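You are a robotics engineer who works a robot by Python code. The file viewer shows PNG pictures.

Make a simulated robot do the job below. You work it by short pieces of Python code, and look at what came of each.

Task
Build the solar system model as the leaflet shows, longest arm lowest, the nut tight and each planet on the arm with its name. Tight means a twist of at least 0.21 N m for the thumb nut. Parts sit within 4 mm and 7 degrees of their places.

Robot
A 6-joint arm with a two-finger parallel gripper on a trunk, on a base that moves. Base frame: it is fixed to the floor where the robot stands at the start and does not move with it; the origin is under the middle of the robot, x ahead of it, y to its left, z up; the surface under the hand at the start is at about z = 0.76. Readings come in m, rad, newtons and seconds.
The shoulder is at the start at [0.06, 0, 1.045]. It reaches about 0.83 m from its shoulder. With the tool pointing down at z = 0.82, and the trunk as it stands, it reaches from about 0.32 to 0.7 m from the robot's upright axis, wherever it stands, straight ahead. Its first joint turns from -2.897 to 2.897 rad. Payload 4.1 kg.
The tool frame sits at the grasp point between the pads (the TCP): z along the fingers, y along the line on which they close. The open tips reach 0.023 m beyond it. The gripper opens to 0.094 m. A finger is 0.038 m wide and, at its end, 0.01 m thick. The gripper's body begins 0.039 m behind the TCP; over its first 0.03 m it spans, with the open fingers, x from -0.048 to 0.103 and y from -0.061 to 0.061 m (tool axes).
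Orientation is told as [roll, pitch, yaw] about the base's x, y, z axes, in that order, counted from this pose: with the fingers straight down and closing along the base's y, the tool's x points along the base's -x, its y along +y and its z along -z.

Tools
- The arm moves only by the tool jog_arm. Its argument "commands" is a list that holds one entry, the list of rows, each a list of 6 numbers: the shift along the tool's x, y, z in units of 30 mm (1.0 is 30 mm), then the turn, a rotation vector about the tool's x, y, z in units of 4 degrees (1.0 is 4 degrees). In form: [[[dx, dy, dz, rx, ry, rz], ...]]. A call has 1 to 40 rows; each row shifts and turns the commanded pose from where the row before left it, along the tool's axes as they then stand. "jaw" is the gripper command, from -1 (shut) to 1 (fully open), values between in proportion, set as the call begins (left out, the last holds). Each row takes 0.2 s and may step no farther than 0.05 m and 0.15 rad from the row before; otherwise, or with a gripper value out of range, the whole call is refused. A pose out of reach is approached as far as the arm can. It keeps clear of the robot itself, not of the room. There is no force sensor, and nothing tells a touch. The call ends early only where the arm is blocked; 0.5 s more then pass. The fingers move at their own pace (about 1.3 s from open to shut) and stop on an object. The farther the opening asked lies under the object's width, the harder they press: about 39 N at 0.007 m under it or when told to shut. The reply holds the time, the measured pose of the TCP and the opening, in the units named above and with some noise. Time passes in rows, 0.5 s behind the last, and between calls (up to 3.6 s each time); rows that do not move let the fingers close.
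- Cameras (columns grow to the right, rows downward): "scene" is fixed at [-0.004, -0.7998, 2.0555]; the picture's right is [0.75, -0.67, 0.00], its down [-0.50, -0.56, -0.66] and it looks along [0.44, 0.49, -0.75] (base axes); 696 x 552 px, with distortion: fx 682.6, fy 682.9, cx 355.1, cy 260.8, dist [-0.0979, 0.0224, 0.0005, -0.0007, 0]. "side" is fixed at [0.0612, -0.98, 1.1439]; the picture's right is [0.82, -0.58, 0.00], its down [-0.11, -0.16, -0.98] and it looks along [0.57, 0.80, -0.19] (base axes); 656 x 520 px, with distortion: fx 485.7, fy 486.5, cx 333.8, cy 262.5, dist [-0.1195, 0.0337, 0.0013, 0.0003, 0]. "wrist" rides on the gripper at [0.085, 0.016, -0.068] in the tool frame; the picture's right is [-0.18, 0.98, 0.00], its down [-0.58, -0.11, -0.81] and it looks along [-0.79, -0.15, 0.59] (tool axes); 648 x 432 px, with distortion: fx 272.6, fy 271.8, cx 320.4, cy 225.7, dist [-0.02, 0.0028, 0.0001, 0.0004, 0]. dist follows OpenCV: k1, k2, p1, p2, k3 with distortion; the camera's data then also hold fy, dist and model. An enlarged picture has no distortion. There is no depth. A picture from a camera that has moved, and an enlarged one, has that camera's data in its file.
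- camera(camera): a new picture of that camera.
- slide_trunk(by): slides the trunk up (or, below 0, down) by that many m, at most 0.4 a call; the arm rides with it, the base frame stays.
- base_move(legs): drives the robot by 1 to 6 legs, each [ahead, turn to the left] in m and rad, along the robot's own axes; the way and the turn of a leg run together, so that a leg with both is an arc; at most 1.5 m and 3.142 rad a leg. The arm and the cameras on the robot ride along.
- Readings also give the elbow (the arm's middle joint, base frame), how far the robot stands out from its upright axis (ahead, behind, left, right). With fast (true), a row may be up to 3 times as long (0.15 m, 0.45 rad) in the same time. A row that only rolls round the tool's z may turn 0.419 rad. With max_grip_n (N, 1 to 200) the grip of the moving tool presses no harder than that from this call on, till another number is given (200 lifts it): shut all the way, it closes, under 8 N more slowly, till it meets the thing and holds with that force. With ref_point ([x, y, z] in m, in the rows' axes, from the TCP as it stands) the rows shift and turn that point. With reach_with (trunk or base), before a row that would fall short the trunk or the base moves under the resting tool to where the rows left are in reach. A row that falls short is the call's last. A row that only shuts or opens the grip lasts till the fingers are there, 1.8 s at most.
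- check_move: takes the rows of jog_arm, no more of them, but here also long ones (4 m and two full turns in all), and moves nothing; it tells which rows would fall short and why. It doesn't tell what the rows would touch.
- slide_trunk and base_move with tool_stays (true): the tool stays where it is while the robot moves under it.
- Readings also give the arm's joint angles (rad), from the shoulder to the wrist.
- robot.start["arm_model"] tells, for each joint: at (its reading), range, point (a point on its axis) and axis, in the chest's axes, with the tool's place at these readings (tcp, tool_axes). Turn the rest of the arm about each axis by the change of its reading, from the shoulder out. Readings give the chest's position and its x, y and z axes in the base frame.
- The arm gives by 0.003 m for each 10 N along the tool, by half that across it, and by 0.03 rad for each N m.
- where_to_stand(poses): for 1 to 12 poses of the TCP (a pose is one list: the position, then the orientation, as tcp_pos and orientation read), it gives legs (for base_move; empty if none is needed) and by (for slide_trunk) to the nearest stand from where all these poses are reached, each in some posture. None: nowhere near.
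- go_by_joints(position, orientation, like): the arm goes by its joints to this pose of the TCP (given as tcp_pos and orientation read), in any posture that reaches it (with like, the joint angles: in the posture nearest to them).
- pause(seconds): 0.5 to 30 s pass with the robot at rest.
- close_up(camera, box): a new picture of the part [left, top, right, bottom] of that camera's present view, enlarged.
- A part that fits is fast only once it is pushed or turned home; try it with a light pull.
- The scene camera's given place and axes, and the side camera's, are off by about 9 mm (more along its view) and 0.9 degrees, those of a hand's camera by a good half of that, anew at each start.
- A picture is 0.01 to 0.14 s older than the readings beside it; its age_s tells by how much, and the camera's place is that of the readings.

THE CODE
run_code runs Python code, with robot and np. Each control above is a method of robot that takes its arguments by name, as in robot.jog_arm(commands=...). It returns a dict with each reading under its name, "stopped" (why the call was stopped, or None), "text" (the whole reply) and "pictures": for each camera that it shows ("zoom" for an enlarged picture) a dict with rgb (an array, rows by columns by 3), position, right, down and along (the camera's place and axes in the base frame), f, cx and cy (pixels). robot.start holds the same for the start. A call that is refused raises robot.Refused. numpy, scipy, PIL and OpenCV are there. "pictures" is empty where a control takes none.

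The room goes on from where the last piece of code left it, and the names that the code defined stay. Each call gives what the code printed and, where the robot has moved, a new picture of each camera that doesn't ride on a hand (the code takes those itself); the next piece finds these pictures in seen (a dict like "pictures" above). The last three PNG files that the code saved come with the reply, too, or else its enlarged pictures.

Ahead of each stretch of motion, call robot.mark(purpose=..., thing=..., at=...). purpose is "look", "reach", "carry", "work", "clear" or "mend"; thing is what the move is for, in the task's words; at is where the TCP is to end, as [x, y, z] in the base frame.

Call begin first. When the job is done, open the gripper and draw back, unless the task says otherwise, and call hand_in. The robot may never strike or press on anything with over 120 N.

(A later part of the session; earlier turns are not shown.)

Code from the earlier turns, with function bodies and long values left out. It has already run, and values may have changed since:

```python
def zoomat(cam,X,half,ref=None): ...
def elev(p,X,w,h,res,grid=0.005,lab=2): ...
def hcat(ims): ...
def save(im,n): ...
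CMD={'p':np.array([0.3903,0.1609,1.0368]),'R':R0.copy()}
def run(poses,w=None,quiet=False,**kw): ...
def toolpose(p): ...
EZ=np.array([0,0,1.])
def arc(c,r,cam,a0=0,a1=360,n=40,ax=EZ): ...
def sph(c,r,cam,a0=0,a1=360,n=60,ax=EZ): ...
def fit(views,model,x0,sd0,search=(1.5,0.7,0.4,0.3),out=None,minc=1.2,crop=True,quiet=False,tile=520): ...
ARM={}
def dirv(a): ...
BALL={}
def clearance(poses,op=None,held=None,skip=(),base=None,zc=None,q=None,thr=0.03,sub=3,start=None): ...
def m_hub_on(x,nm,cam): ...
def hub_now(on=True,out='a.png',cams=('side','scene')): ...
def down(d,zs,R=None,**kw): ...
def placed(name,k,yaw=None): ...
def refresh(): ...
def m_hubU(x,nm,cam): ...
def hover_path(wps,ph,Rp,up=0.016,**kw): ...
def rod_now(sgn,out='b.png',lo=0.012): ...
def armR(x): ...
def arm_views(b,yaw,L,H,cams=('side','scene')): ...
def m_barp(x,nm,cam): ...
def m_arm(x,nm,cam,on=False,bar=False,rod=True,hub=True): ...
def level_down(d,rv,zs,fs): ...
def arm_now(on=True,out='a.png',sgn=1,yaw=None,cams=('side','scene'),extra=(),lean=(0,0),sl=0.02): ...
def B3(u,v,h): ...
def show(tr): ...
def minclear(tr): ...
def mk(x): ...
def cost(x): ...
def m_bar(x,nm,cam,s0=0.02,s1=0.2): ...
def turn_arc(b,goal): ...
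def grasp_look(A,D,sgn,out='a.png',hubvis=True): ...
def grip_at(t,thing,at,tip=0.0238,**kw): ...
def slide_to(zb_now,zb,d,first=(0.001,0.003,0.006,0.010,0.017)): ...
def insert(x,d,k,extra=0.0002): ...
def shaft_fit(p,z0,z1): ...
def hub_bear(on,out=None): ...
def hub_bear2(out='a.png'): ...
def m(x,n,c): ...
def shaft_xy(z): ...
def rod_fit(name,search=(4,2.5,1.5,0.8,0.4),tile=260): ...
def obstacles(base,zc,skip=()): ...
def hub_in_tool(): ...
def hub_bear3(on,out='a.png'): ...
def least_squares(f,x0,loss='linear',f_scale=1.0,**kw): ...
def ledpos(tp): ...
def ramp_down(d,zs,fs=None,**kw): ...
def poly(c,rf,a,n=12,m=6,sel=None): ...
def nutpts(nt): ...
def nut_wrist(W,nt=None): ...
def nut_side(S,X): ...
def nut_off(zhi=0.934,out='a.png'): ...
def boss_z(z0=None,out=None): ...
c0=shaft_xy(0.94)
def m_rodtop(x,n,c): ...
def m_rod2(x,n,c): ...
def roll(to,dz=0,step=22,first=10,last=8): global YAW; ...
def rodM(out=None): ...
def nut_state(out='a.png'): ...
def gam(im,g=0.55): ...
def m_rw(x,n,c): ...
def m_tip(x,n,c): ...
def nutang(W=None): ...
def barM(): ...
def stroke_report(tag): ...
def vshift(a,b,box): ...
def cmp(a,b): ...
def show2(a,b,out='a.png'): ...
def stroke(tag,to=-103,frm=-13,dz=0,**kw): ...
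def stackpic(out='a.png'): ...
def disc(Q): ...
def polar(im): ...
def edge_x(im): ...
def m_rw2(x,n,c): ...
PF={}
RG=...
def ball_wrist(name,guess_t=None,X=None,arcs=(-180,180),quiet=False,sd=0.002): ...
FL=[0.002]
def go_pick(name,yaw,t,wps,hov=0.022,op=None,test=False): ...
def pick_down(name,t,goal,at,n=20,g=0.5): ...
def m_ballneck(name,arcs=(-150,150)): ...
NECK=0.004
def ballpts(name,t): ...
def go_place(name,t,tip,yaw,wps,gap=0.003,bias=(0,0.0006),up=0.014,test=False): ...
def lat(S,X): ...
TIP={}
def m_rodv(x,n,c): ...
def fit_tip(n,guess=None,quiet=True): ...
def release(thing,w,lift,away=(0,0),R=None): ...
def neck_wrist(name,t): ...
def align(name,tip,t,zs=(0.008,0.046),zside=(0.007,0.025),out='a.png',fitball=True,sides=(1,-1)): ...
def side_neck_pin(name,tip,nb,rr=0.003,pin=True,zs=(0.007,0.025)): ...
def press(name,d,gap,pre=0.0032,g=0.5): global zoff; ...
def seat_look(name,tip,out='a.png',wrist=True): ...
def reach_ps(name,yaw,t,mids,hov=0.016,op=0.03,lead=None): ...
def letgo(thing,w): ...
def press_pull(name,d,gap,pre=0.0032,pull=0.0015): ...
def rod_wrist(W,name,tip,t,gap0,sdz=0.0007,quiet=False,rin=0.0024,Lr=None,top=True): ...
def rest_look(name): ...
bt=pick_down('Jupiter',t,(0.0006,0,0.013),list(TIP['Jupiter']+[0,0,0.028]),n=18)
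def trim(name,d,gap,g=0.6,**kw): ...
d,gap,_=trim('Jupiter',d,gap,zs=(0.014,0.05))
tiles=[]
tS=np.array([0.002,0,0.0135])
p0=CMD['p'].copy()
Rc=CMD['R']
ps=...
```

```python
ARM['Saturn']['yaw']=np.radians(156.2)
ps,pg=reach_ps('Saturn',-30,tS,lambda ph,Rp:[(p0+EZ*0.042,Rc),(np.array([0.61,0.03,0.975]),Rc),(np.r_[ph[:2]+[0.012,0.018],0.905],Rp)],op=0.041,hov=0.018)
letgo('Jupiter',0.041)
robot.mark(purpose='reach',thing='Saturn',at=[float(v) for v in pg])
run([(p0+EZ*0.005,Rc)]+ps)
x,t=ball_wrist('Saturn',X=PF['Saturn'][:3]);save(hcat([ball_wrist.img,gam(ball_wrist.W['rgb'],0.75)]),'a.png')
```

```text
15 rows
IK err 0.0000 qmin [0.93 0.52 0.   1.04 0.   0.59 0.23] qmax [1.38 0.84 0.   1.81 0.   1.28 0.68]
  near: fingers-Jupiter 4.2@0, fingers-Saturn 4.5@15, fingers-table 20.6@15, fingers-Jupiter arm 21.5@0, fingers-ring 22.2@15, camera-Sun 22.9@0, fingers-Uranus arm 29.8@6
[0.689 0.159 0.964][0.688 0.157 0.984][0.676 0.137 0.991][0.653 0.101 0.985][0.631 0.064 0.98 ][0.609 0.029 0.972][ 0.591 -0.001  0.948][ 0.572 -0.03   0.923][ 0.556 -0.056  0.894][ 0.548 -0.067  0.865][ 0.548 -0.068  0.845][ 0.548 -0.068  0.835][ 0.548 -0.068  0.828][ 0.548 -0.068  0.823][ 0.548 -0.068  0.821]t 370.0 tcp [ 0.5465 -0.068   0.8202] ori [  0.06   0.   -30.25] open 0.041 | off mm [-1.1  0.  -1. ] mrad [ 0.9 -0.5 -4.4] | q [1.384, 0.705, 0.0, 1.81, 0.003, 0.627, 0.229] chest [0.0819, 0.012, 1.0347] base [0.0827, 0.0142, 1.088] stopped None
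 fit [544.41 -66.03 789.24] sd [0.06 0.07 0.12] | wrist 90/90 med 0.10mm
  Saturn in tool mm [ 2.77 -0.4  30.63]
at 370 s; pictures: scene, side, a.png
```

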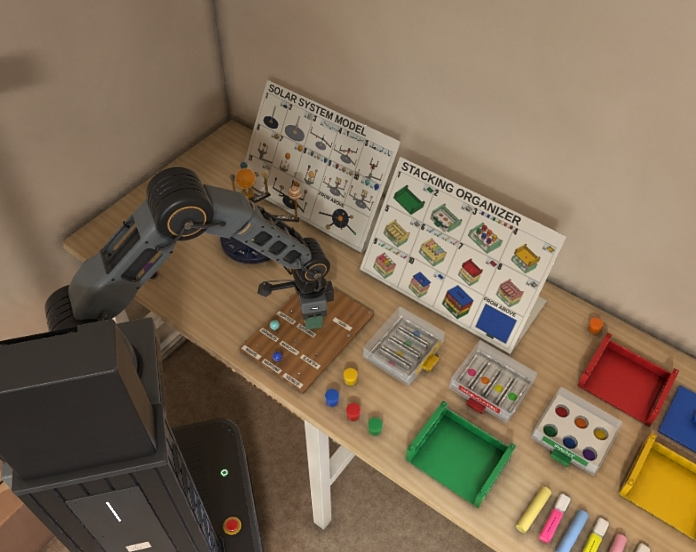

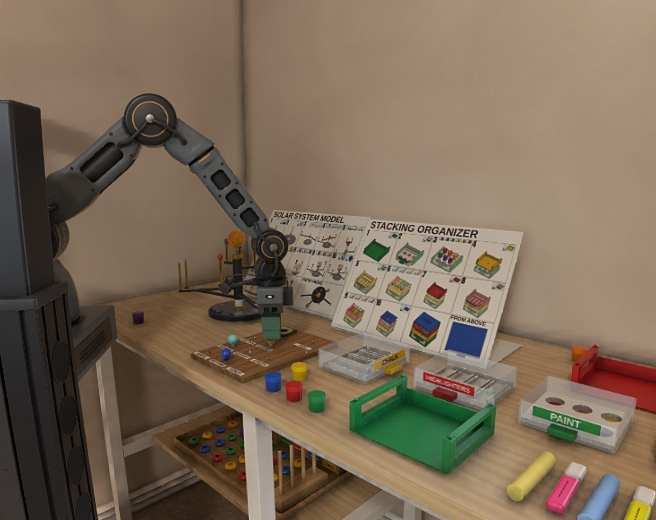

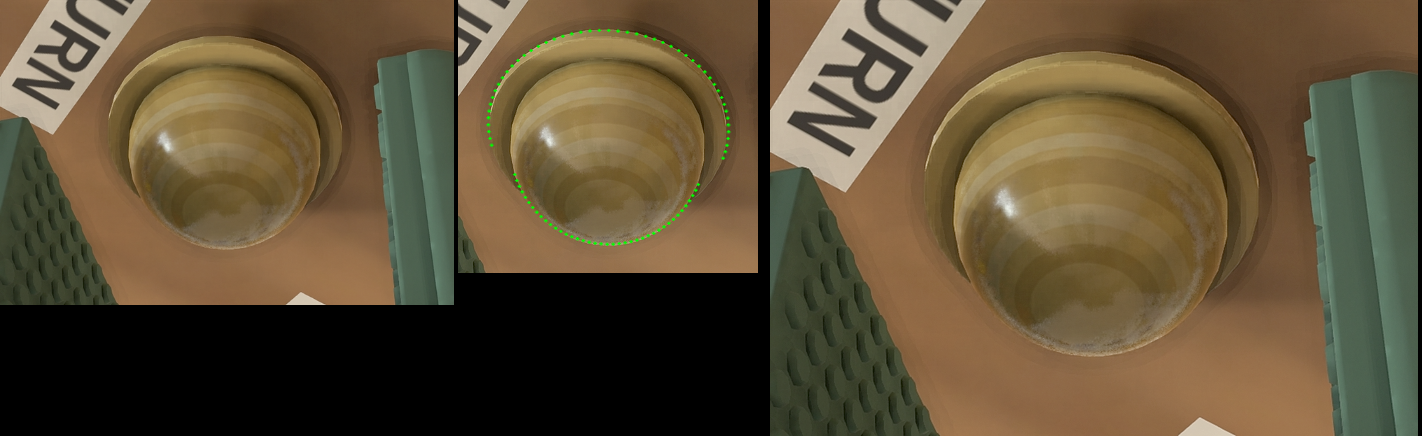

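```python
FL[0]=0.0033
x,t=ball_wrist('Saturn',X=PF['Saturn'][:3]);i0=ball_wrist.img
bt=pick_down('Saturn',t,(t[0],0,0.0135),list(TIP['Saturn']+[0,0,0.025]),n=18)
S=zoomat('side',PF['Saturn'][:3],26)
save(hcat([i0[:,-300:],ball_wrist.img,gam(S['rgb'],0.75)]),'a.png')
p0=CMD['p'].copy();Rc=CMD['R']
ps=go_place('Saturn',bt*[1,0,1],TIP['Saturn'],-30,lambda ph,Rp:[(p0+EZ*0.06,Rc),(np.array([0.50,0.08,0.97]),Rp),(np.array([0.478,0.22,0.985]),Rp),(np.r_[ph[:2],0.978],Rp)],up=0.012,test=True)
```

```text
fit [545.54 -67.25 787.86] sd [0.05 0.05 0.09] | wrist 88/90 med 0.02mm
  Saturn in tool mm [ 1.17 -0.88 32.  ]
t 372.2 tcp [ 0.547  -0.0679  0.8009] ori [  0.06   0.06 -30.25] open 0.0306 | off mm [-0.3  0.5 -1.8] mrad [ 1.4  0.4 -4.4] | q [1.384, 0.75, 0.0, 1.805, 0.003, 0.588, 0.229] chest [0.0819, 0.0121, 1.0347] base [0.0827, 0.0142, 1.088] stopped None
 fit [545.79 -66.5  788.44] sd [0.06 0.07 0.09] | wrist 71/71 med 0.04mm
  Saturn in tool mm [ 0.6  -0.03 12.64]
18 rows [0.469  0.3098 0.946 ]
IK err 0.0000 qmin [0.49 0.21 0.   1.8  0.   0.61 0.23] qmax [1.38 0.72 0.   2.03 0.   0.95 1.12]
  near: held-Saturn arm 5.6@17, fingers-Saturn arm 17.0@17, held-table 17.2@0, fingers-table 23.8@0, fingers-Mars 25.9@9, fingers-ring 28.7@0
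[ 0.547 -0.068  0.814][ 0.547 -0.068  0.836][ 0.545 -0.061  0.865][ 0.535 -0.031  0.89 ][0.525 0.002 0.914][0.514 0.035 0.937][0.504 0.067 0.961][0.496 0.105 0.973][0.49  0.146 0.977][0.483 0.187 0.981][0.477 0.228 0.984][0.473 0.269 0.981][0.47  0.299 0.977][0.469 0.31  0.967][0.469 0.31  0.958][0.469 0.31  0.952][0.469 0.31  0.948][0.469 0.31  0.946]
at 372 s; pictures: scene, side, a.png
```

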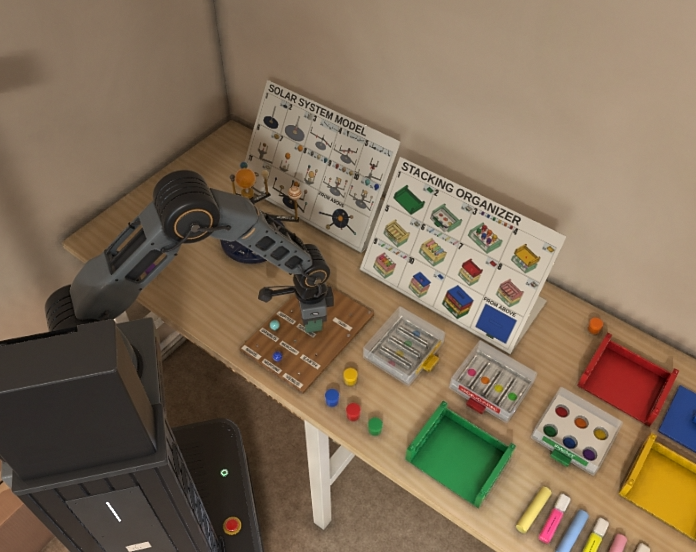

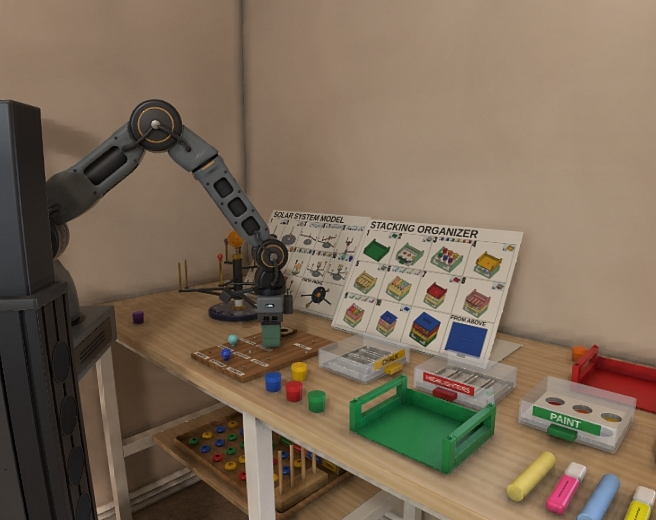

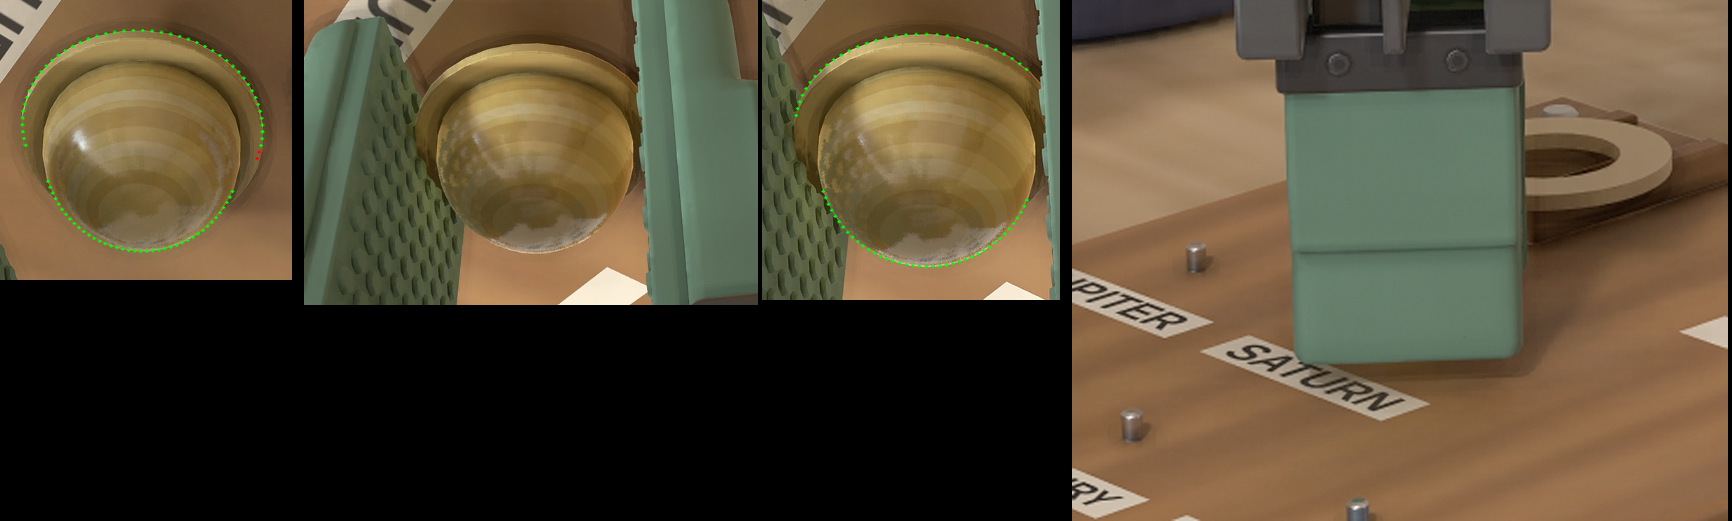

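```python
run([(p0+EZ*0.004,Rc)]+ps)
d,gap,t2=align('Saturn',TIP['Saturn'],bt,zs=(0.016,0.055))
W=ball_wrist.W;a,R=toolpose(W)
def m_sat(x,n,c):
    b=np.array(x[:3]);u=np.array([x[3],x[4],1.]);u/=np.linalg.norm(u)
    return sph(b,0.013,c,-80,80,40)+arc(b-u*FL[0],0.016,c,-100,100,50,ax=u)
x=fit([W],m_sat,[*(a+R@t2),0,0],[.001,.001,.001,.05,.05],search=(1,0.6,0.3),minc=0.6,out='b.png')
```

```text
t 376.5 tcp [0.4684 0.3107 0.9455] ori [  0.06   0.   -30.25] open 0.0306 | off mm [-0.6  0.9 -0.5] mrad [ 0.9 -0.5 -4.4] | q [0.489, 0.387, 0.0, 1.878, 0.002, 0.874, 1.126] chest [0.0818, 0.0121, 1.0347] base [0.0827, 0.0143, 1.088] stopped None
 fit [470.37 309.49 930.04] sd [0.08 0.08 0.11] | wrist 64/69 med 0.06mm
  Saturn in tool mm [-2.76 -0.91 15.22]
 fit [0.3  2.99] sd [0.01 0.01] | wrist 99/100 med 0.03mm
   side radii 4.4 2.76
   wrist across [0.7  0.71] -1.65 mm; own fit [ -2.15  -0.16 -18.47]
   side across [-0.96  0.3 ] 0.35 mm; own fit [-0.34  0.1  -0.9 ]
to axis mm [-0.83 -1.5 ] neck above pin top 0.90 pin top 911.50 neck 912.40
 fit [469.32 310.48 931.16  55.84 -27.97] sd [0.16 0.18 0.19 8.93 8.79] | wrist 67/70 med 0.04mm
at 376 s; pictures: scene, side, a.png, b.png
```

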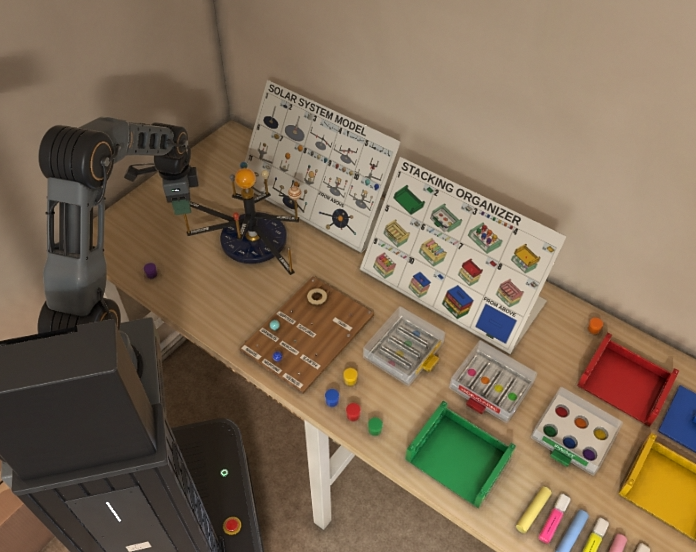

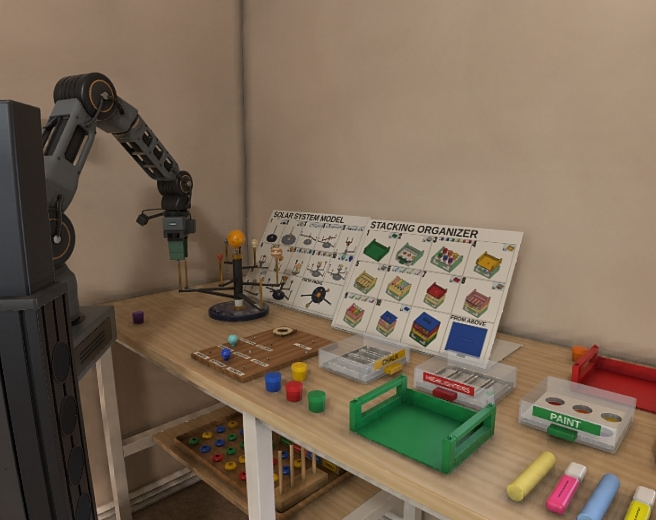

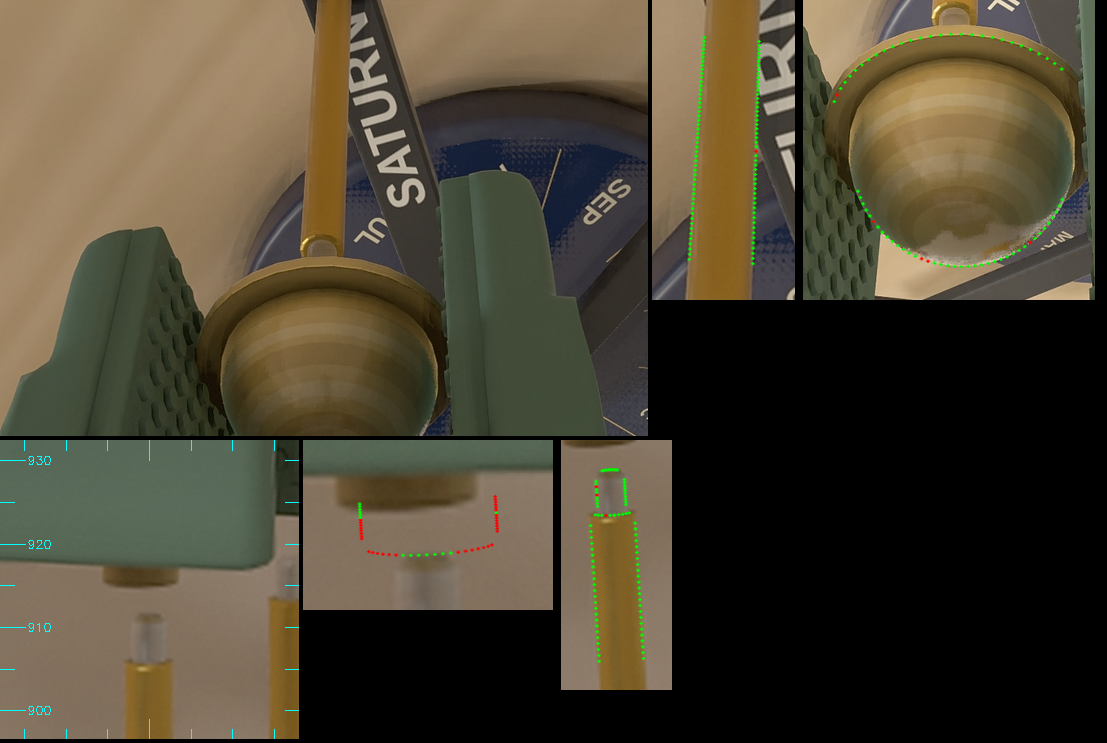

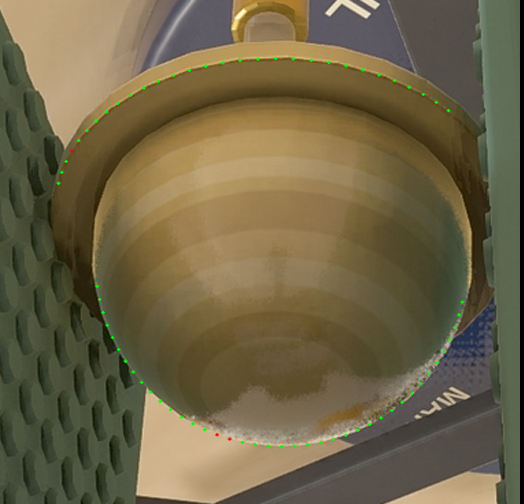

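```python
def m_sat(x,n,c):
    b=np.array(x[:3]);u=np.array([x[3],x[4],1.]);u/=np.linalg.norm(u)
    return sph(b,0.01297,c,-100,100,50)+arc(b-u*FL[0],0.016,c,-80,80,40,ax=u)+arc(b-u*x[5],0.016,c,-80,80,40,ax=u)
x=fit([W],m_sat,[*(a+R@bt),0,0,0.0018],[.001,.001,.001,.05,.05,.0005],search=(0.6,0.4,0.3),minc=0.6,out='b.png')
print('in tool',R.T@(x[:3]-a)*1000,'lean',R.T@np.r_[x[3:5],0]*1000)
bt=R.T@(x[:3]-a)
d,gap,t2=align('Saturn',TIP['Saturn'],bt,zs=(0.016,0.055),fitball=False)
```

```text
fit [467.9  311.97 932.75   4.46  10.73   1.65] sd [0.09 0.11 0.11 6.15 6.65 0.05] | wrist 104/107 med 0.02mm
in tool [ 0.6284 -0.0161 12.5071] lean [ 1.5545 11.5169  0.0217]
 fit [0.3  2.99] sd [0.01 0.01] | wrist 99/100 med 0.03mm
   side radii 4.5 2.76
   wrist across [0.7  0.71] -1.6 mm; own fit [  0.33  -2.64 -21.18]
   side across [-0.96  0.3 ] -0.95 mm; own fit [ 0.9  -0.28 -4.07]
to axis mm [ 0.22 -2.48] neck above pin top 4.07 pin top 911.48 neck 915.55
at 376 s; pictures: b.png, a.png
```

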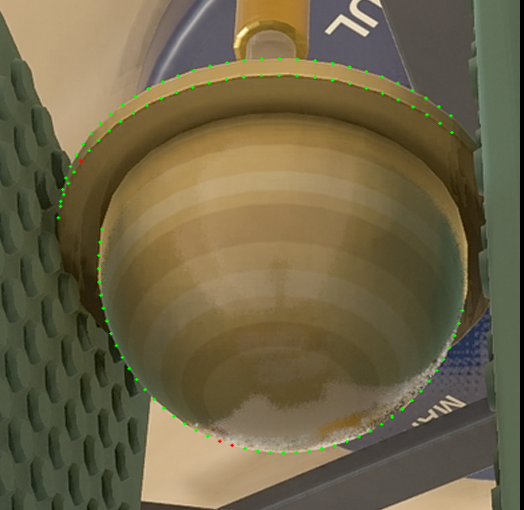

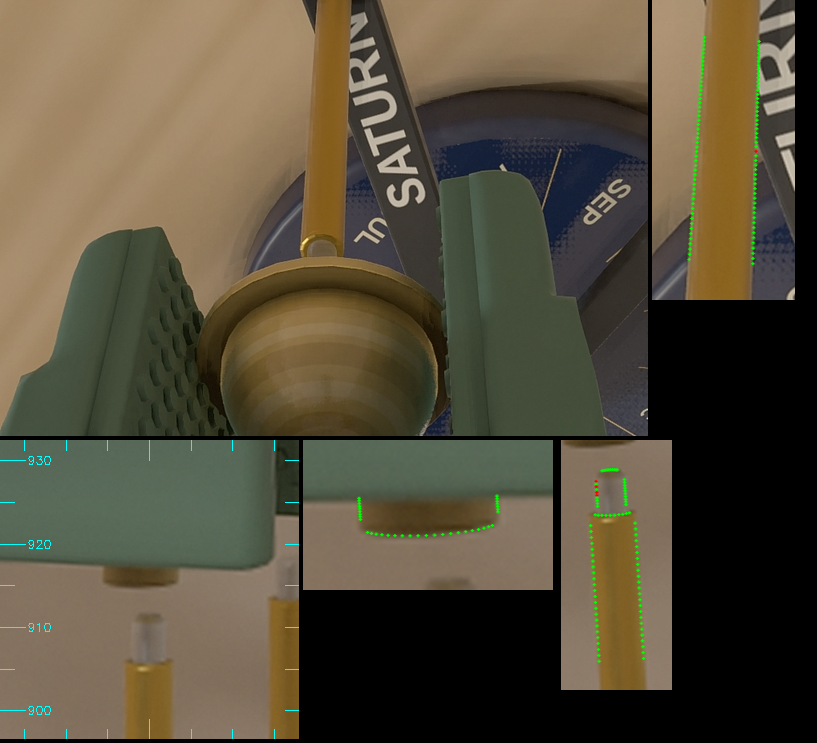

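```python
ramp_down(d*0.62,[0.0006,0.0013,0.002],fs=[0.45,0.85,1])
d,gap,t2=align('Saturn',TIP['Saturn'],bt,zs=(0.016,0.055),fitball=False)
```

```text
t 377.3 tcp [0.4704 0.3087 0.9436] ori [  0.06   0.   -30.25] open 0.0306 | off mm [ 1.3  0.4 -0.4] mrad [ 0.9 -0.5 -4.4] | q [0.492, 0.391, 0.0, 1.878, 0.002, 0.871, 1.122] chest [0.0819, 0.0122, 1.0347] base [0.0827, 0.0143, 1.088] stopped None
 fit [0.71 2.95] sd [0.01 0.01] | wrist 98/100 med 0.02mm
   side radii 4.53 2.73
   wrist across [0.7  0.71] -1.28 mm; own fit [ -1.52  -0.28 -19.34]
   side across [-0.96  0.3 ] 0.13 mm; own fit [-0.13  0.04 -2.21]
to axis mm [-0.53 -1.27] neck above pin top 2.21 pin top 911.47 neck 913.69
at 377 s; pictures: scene, side, a.png
```

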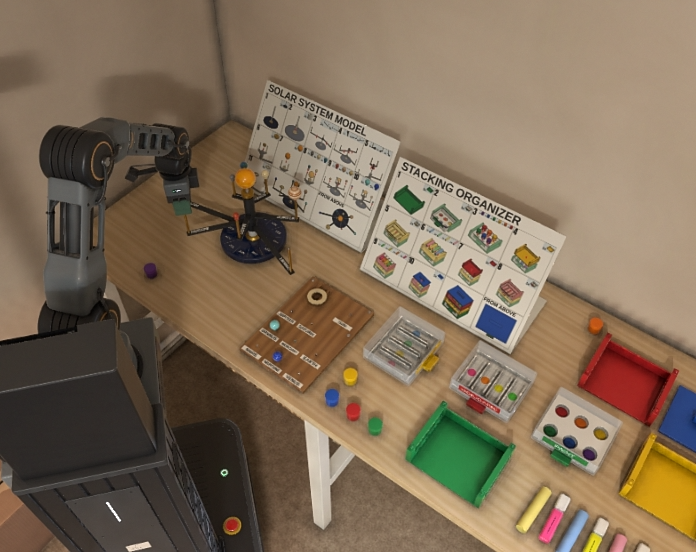

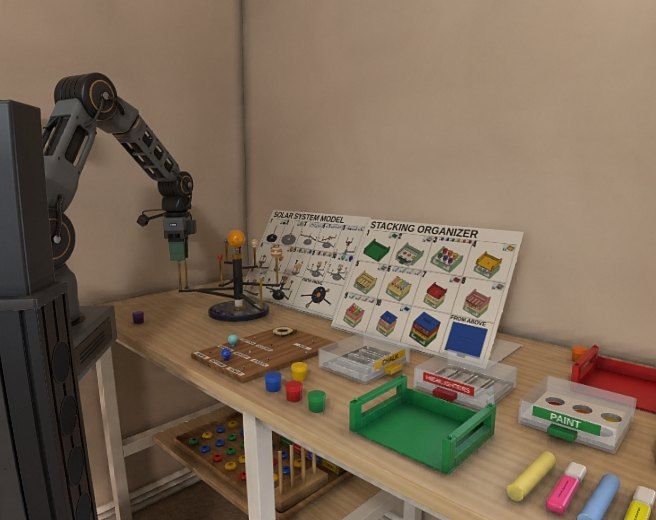

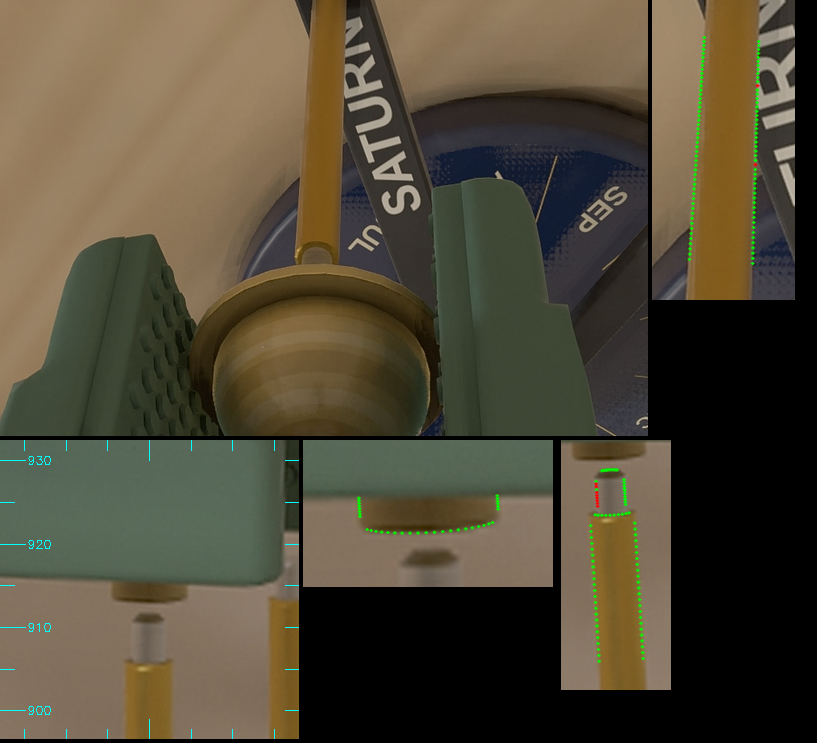

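```python
d,gap,t2=trim('Saturn',d,gap,g=0.7,zs=(0.016,0.055),fitball=False)
```

```text
t 378.2 tcp [0.4689 0.3071 0.9417] ori [  0.06   0.   -30.25] open 0.0306 | off mm [ 0.2 -0.3 -1.1] mrad [ 0.9 -0.5 -4.4] | q [0.494, 0.391, 0.0, 1.887, 0.002, 0.864, 1.121] chest [0.0819, 0.0122, 1.0347] base [0.0827, 0.0142, 1.088] stopped None
 fit [0.98 2.97] sd [0.01 0.01] | wrist 100/100 med 0.03mm
   side radii 4.51 2.72
   wrist across [0.7  0.71] 0.29 mm; own fit [ -0.02   0.42 -16.81]
   side across [-0.96  0.3 ] -0.42 mm; own fit [ 0.4  -0.12  0.23]
to axis mm [ 0.43 -0.02] neck above pin top -0.23 pin top 911.48 neck 911.25
at 378 s; pictures: scene, side, b.png
```

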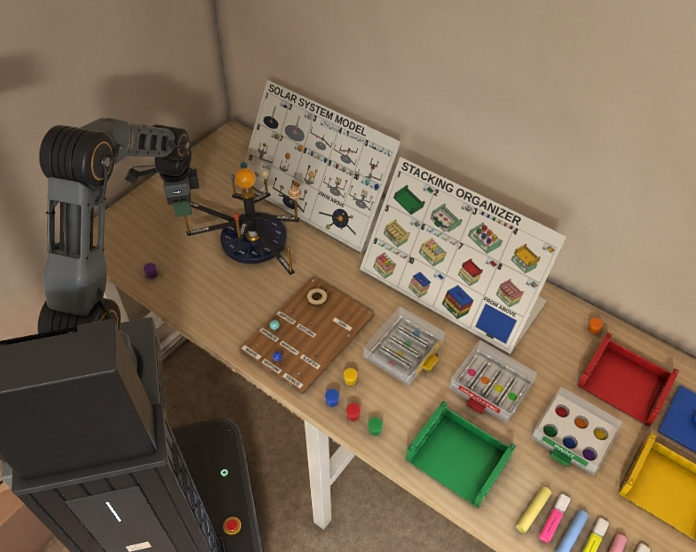

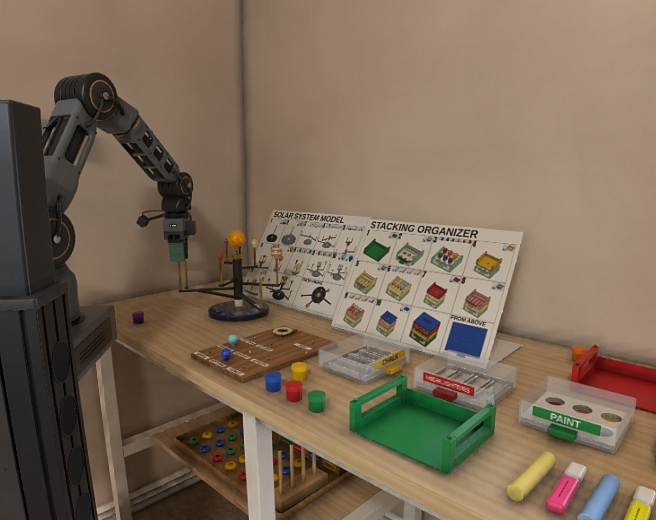

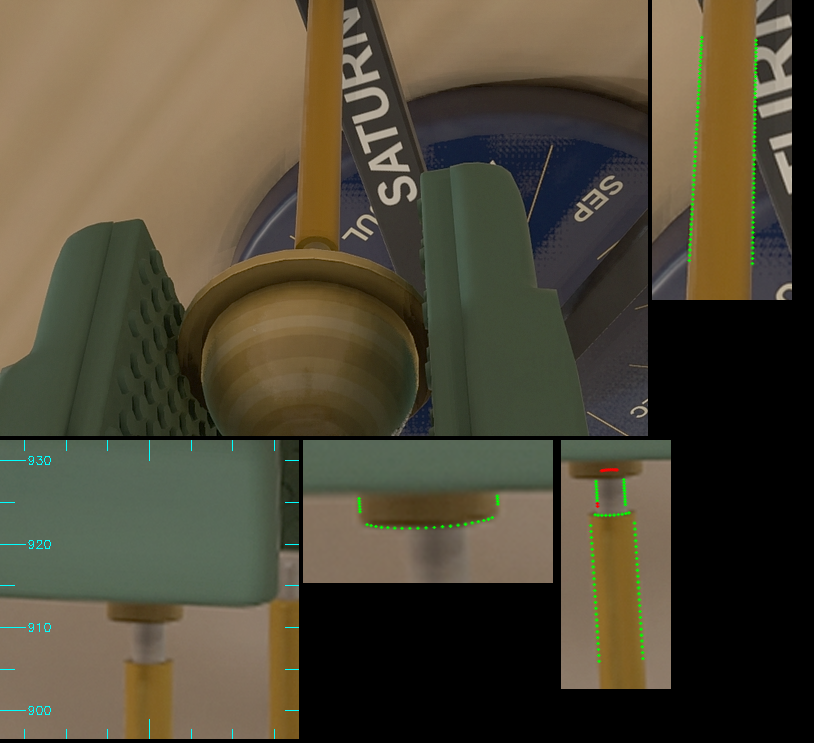

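```python
def sun_now():
    s=BALL['Sun'][0];S=zoomat('side',s,30);Q=zoomat('scene',s,30)
    x=fit([S,Q],lambda x,n,c:sph(np.array(x[:3]),0.0239,c,-75,120,60),s,[.002,.002,.002],search=(1.5,1,0.6,0.3),minc=0.7,quiet=True);print('  Sun at',np.round(x*1000,2));return x
sun_now()
press('Saturn',d,gap,0.0038);sun_now();seat_look('Saturn',TIP['Saturn'])
```

```text
Sun at [610.68 246.61 969.48]
t 379.5 tcp [0.4684 0.3071 0.934 ] ori [  0.23   0.   -30.31] open 0.0306 | off mm [-0.5 -0.3  0.1] mrad [ 3.5 -2.  -5.4] | q [0.494, 0.401, 0.0, 1.892, 0.003, 0.843, 1.121] chest [0.0808, 0.0128, 1.0345] base [0.0827, 0.0142, 1.088] stopped None
  Sun at [610.68 246.6  969.48]
neck would be at 902.38 if free; shoulder at 906.18
at 380 s; pictures: scene, side, a.png
```

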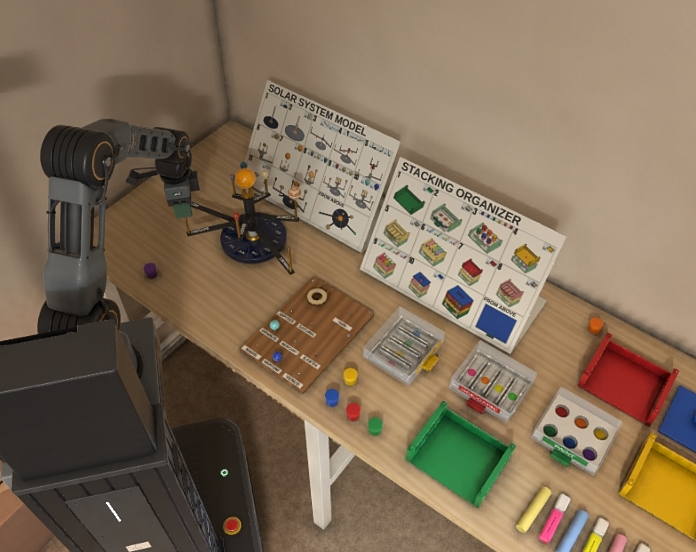

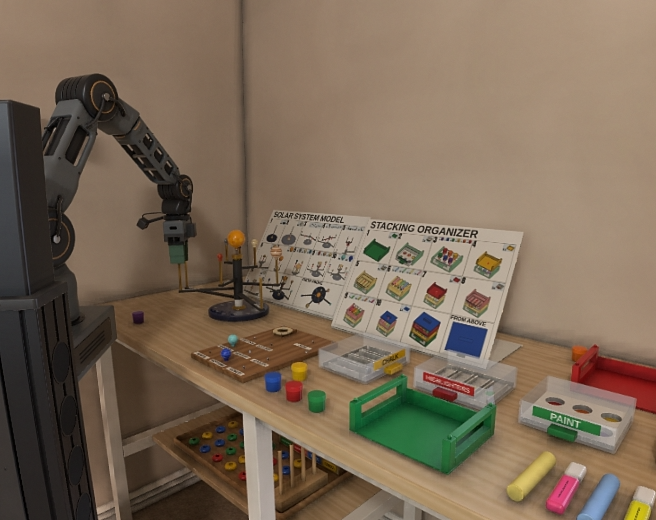

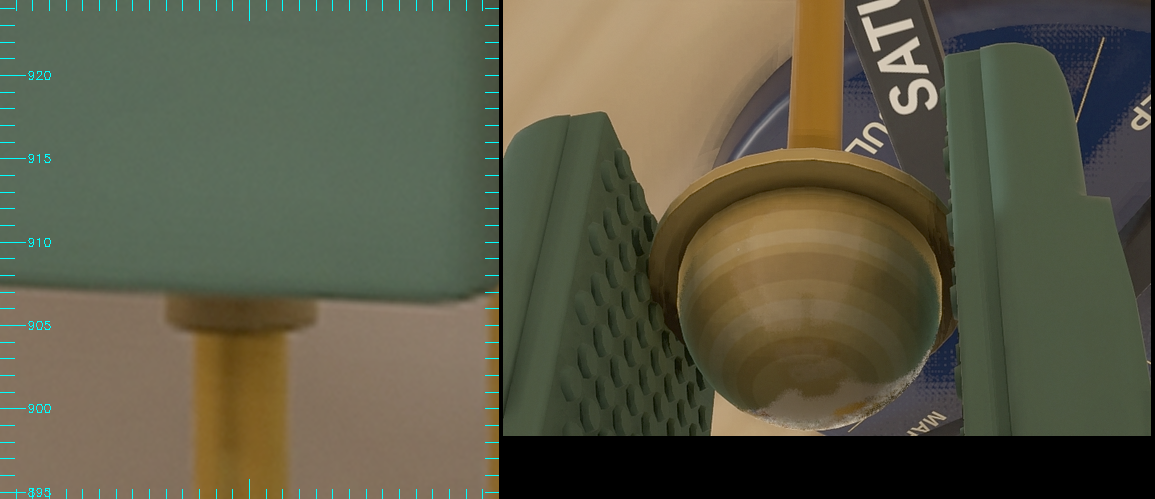

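```python
ramp_down([0,0],[-0.0022,-0.0045,-0.0057]);seat_look('Saturn',TIP['Saturn'])
BALL['Saturn']=(TIP['Saturn']+EZ*(-0.0055+NECK+0.013),0.016)
tU=np.array([0.002,0,0.015])
p0=CMD['p'].copy();Rc=CMD['R']
ps,pg=reach_ps('Uranus',-30,tU,lambda ph,Rp:[(p0+EZ*0.04,Rc),(np.array([0.465,0.15,0.98]),Rc),(np.r_[ph[:2]+[-0.002,0.03],0.90],Rp)],op=0.039,hov=0.017)
```

```text
t 380.2 tcp [0.4692 0.3075 0.9358] ori [  0.23   0.17 -30.14] open 0.0306 | off mm [ 0.3  0.1 -3.8] mrad [ 5.   0.6 -2.4] | q [0.496, 0.4, 0.0, 1.89, 0.007, 0.85, 1.115] chest [0.0813, 0.0132, 1.0342] base [0.0827, 0.0143, 1.088] stopped None
neck would be at 908.08 if free; shoulder at 906.18
16 rows
IK err 0.0000 qmin [0.5  0.15 0.   1.86 0.   0.42 0.29] qmax [1.32 0.6  0.   2.16 0.   0.95 1.11]
  near: fingers-Saturn 1.9@0, fingers-Uranus 8.5@16, fingers-Saturn arm 17.7@0, fingers-table 20.0@16
[0.469 0.307 0.951][0.469 0.304 0.971][0.468 0.278 0.98 ][0.467 0.234 0.98 ][0.466 0.191 0.98 ][0.466 0.148 0.977][0.468 0.11  0.957][0.47  0.072 0.936][0.473 0.034 0.914][ 0.476 -0.001  0.889][ 0.477 -0.019  0.864][ 0.477 -0.021  0.843][ 0.477 -0.021  0.834][ 0.477 -0.021  0.827][ 0.477 -0.021  0.822][ 0.477 -0.021  0.82 ]
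at 380 s; pictures: scene, side, a.png
```

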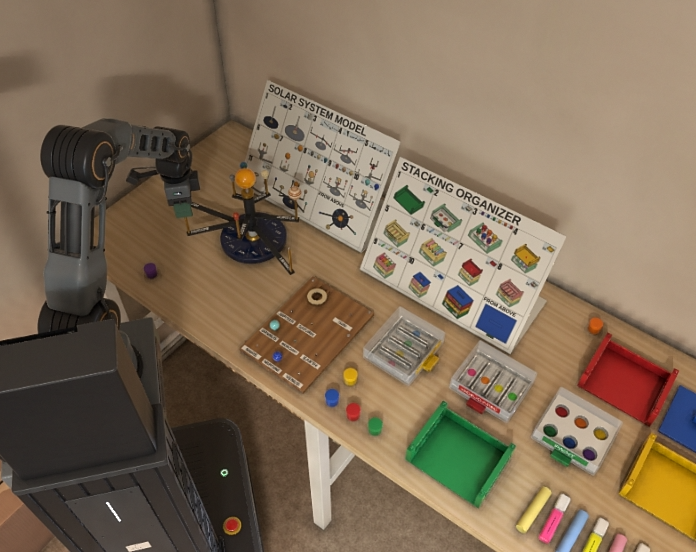

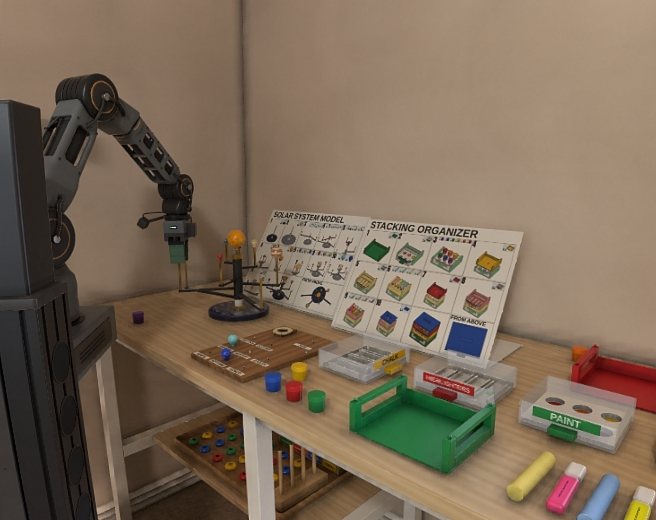

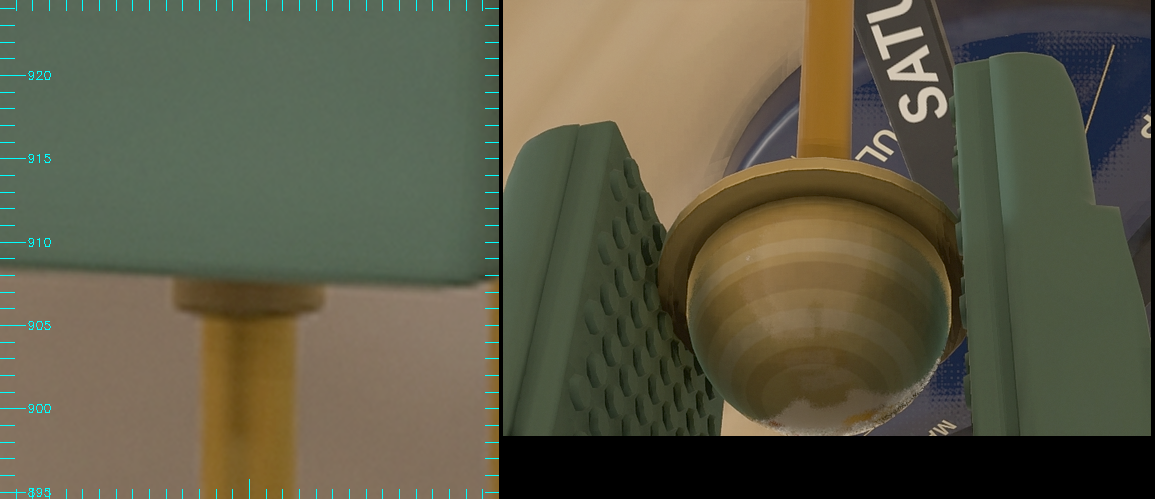

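```python
letgo('Saturn',0.041)
robot.mark(purpose='reach',thing='Uranus',at=[float(v) for v in pg])
run([(p0+EZ*0.005,Rc)]+ps)
x,t=ball_wrist('Uranus',X=PF['Uranus'][:3]);im=ball_wrist.img
s=BALL['Saturn'][0];S=zoomat('side',s,24);Q=zoomat('scene',s,30)
save(hcat([im,gam(elev(S,s-EZ*0.008,0.05,0.05,0.0001),0.7),Q['rgb'][:,100:600]]),'a.png')
```

```text
t 384.7 tcp [ 0.4768 -0.0216  0.8184] ori [  0.06   0.06 -30.25] open 0.0406 | off mm [-0.  -0.5 -1.2] mrad [ 1.4  0.4 -4.4] | q [1.319, 0.553, 0.0, 2.131, 0.0, 0.457, 0.295] chest [0.0815, 0.0122, 1.0347] base [0.0827, 0.0142, 1.088] stopped None
 fit [474.83 -20.26 786.51] sd [0.06 0.07 0.1 ] | wrist 90/90 med 0.01mm
  Uranus in tool mm [ 1.72 -0.43 31.4 ]
at 385 s; pictures: scene, side, a.png
```

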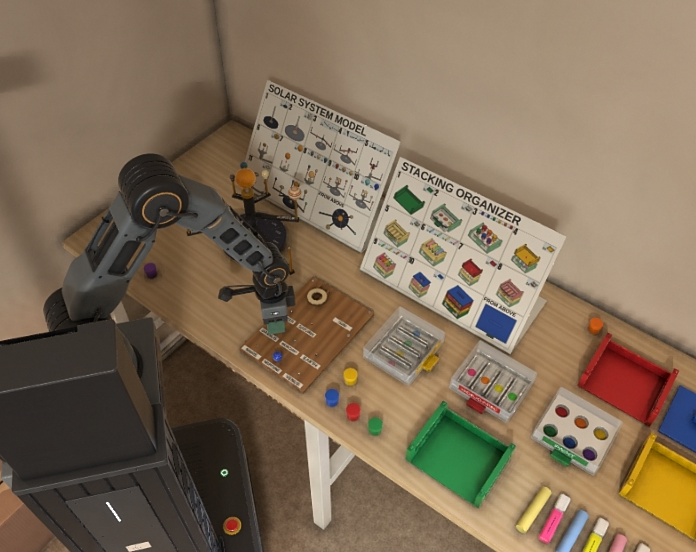

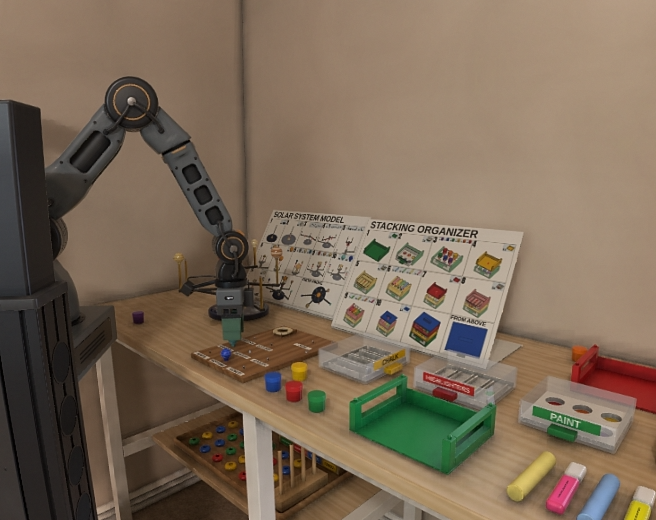

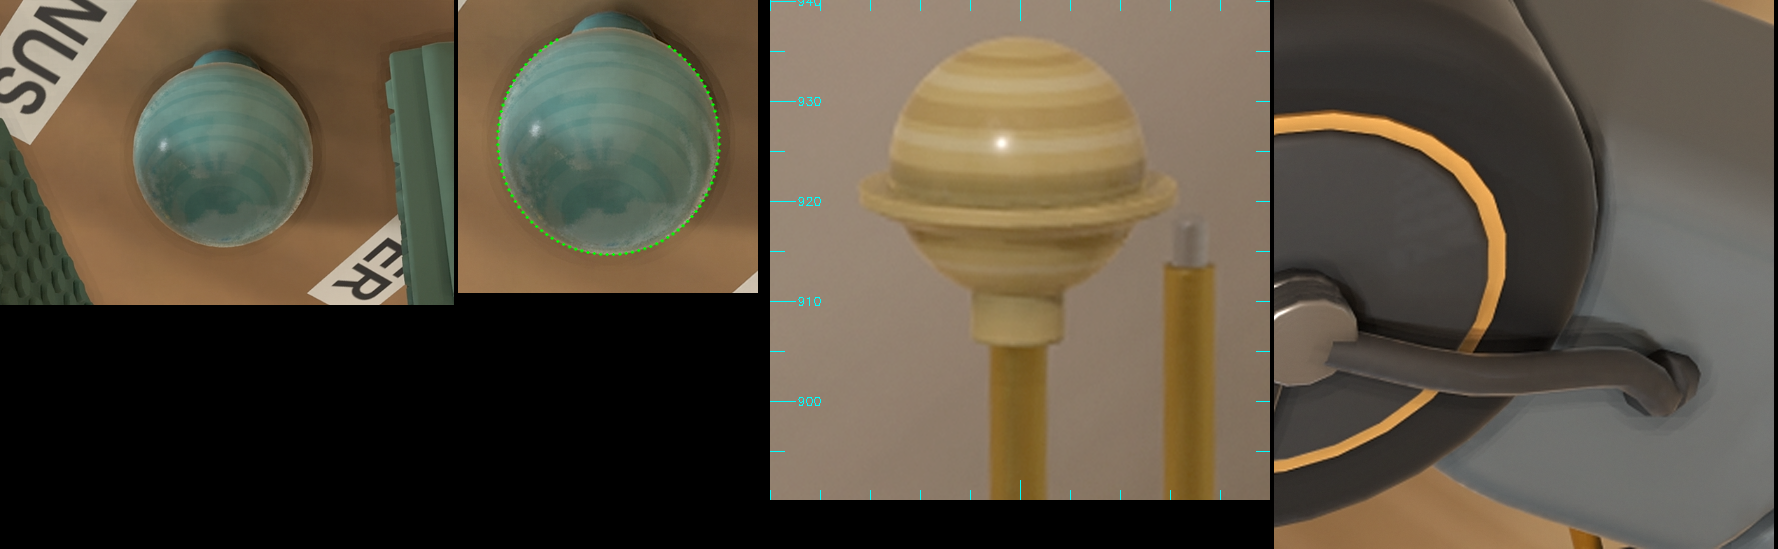

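```python
bt=pick_down('Uranus',t,(t[0],0,0.015),list(TIP['Uranus']+[0,0,0.025]),n=18)
x=neck_wrist('Uranus',bt);save(hcat([ball_wrist.img,fit.img]),'a.png')
TIP['Uranus']=np.array([0.58575,0.0561,0.903])
p0=CMD['p'].copy();Rc=CMD['R']
ps=go_place('Uranus',bt*[1,0,1],TIP['Uranus'],-30,lambda ph,Rp:[(p0+EZ*0.06,Rc),(np.r_[p0[:2]+0.5*(ph-p0)[:2],0.965],Rp),(np.r_[ph[:2],0.968],Rp)],up=0.012,test=True)
```

```text
t 387.5 tcp [ 0.4765 -0.0205  0.8012] ori [  0.06   0.06 -30.25] open 0.0203 | off mm [-0.2  0.9 -2. ] mrad [ 1.4  0.4 -4.4] | q [1.319, 0.6, 0.0, 2.122, 0.0, 0.419, 0.297] chest [0.0814, 0.0122, 1.0347] base [0.0827, 0.0143, 1.088] stopped None
 fit [475.43 -19.16 786.35] sd [0.13 0.17 0.18] | wrist 43/44 med 0.01mm
  Uranus in tool mm [ 1.8   0.05 14.9 ]
  lean of the axis in tool mrad [-12.   5.]
12 rows [0.5873 0.0558 0.9377]
IK err 0.0000 qmin [1.11 0.34 0.   1.67 0.   0.45 0.29] qmax [1.32 0.56 0.   2.13 0.   0.98 0.5 ]
  near: held-Uranus arm 6.1@11, fingers-Uranus arm 14.7@11, held-table 17.6@0, fingers-table 24.5@0
[ 0.477 -0.021  0.815][ 0.477 -0.021  0.839][ 0.482 -0.018  0.872][ 0.502 -0.004  0.909][0.522 0.01  0.946][0.549 0.029 0.966][0.576 0.048 0.967][0.587 0.056 0.959][0.587 0.056 0.95 ][0.587 0.056 0.944][0.587 0.056 0.94 ][0.587 0.056 0.938]
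at 388 s; pictures: scene, side, a.png
```

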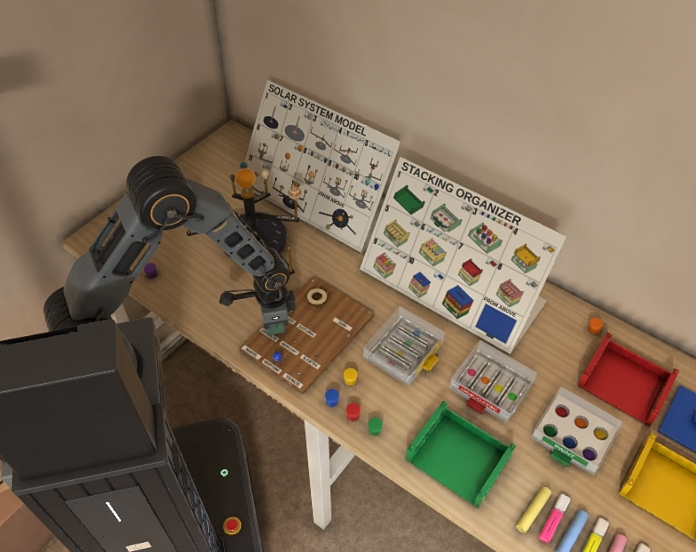

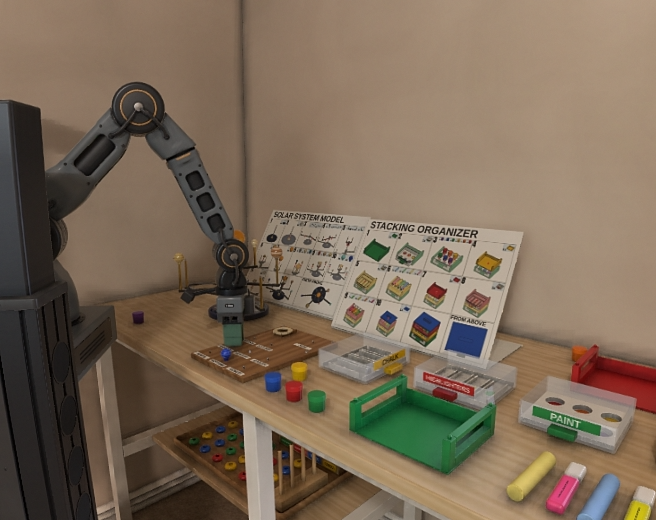

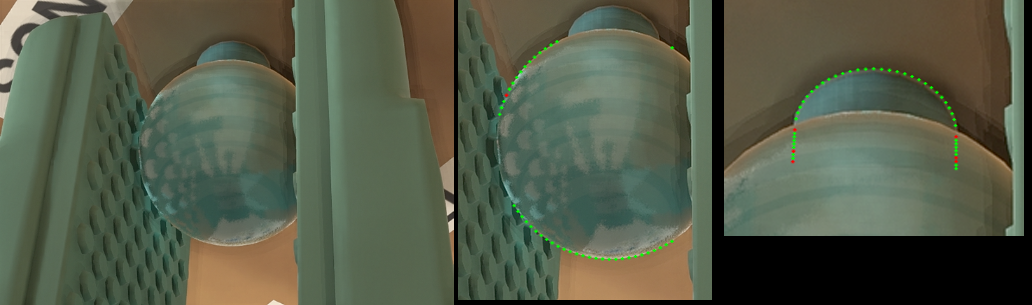

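```python
run([(p0+EZ*0.004,Rc)]+ps)
d,gap,t2=align('Uranus',TIP['Uranus'],bt,zs=(0.010,0.055),fitball=False)
```

```text
t 390.5 tcp [0.5872 0.0549 0.9358] ori [  0.06   0.06 -30.25] open 0.0203 | off mm [-0.1 -0.9 -1.9] mrad [ 1.4  0.4 -4.4] | q [1.108, 0.517, 0.0, 1.703, 0.0, 0.922, 0.506] chest [0.0814, 0.0122, 1.0347] base [0.0827, 0.0143, 1.088] stopped None
 fit [-0.09  2.8 ] sd [0.01 0.01] | wrist 98/100 med 0.06mm
   side radii 4.97 2.92
   wrist across [0.71 0.71] 0.48 mm; own fit [  0.75  -0.06 -18.3 ]
   side across [-0.9   0.45] -1.8 mm; own fit [ 1.61 -0.8  -2.85]
to axis mm [ 1.57 -0.88] neck above pin top 2.85 pin top 903.01 neck 905.86
at 391 s; pictures: scene, side, a.png
```

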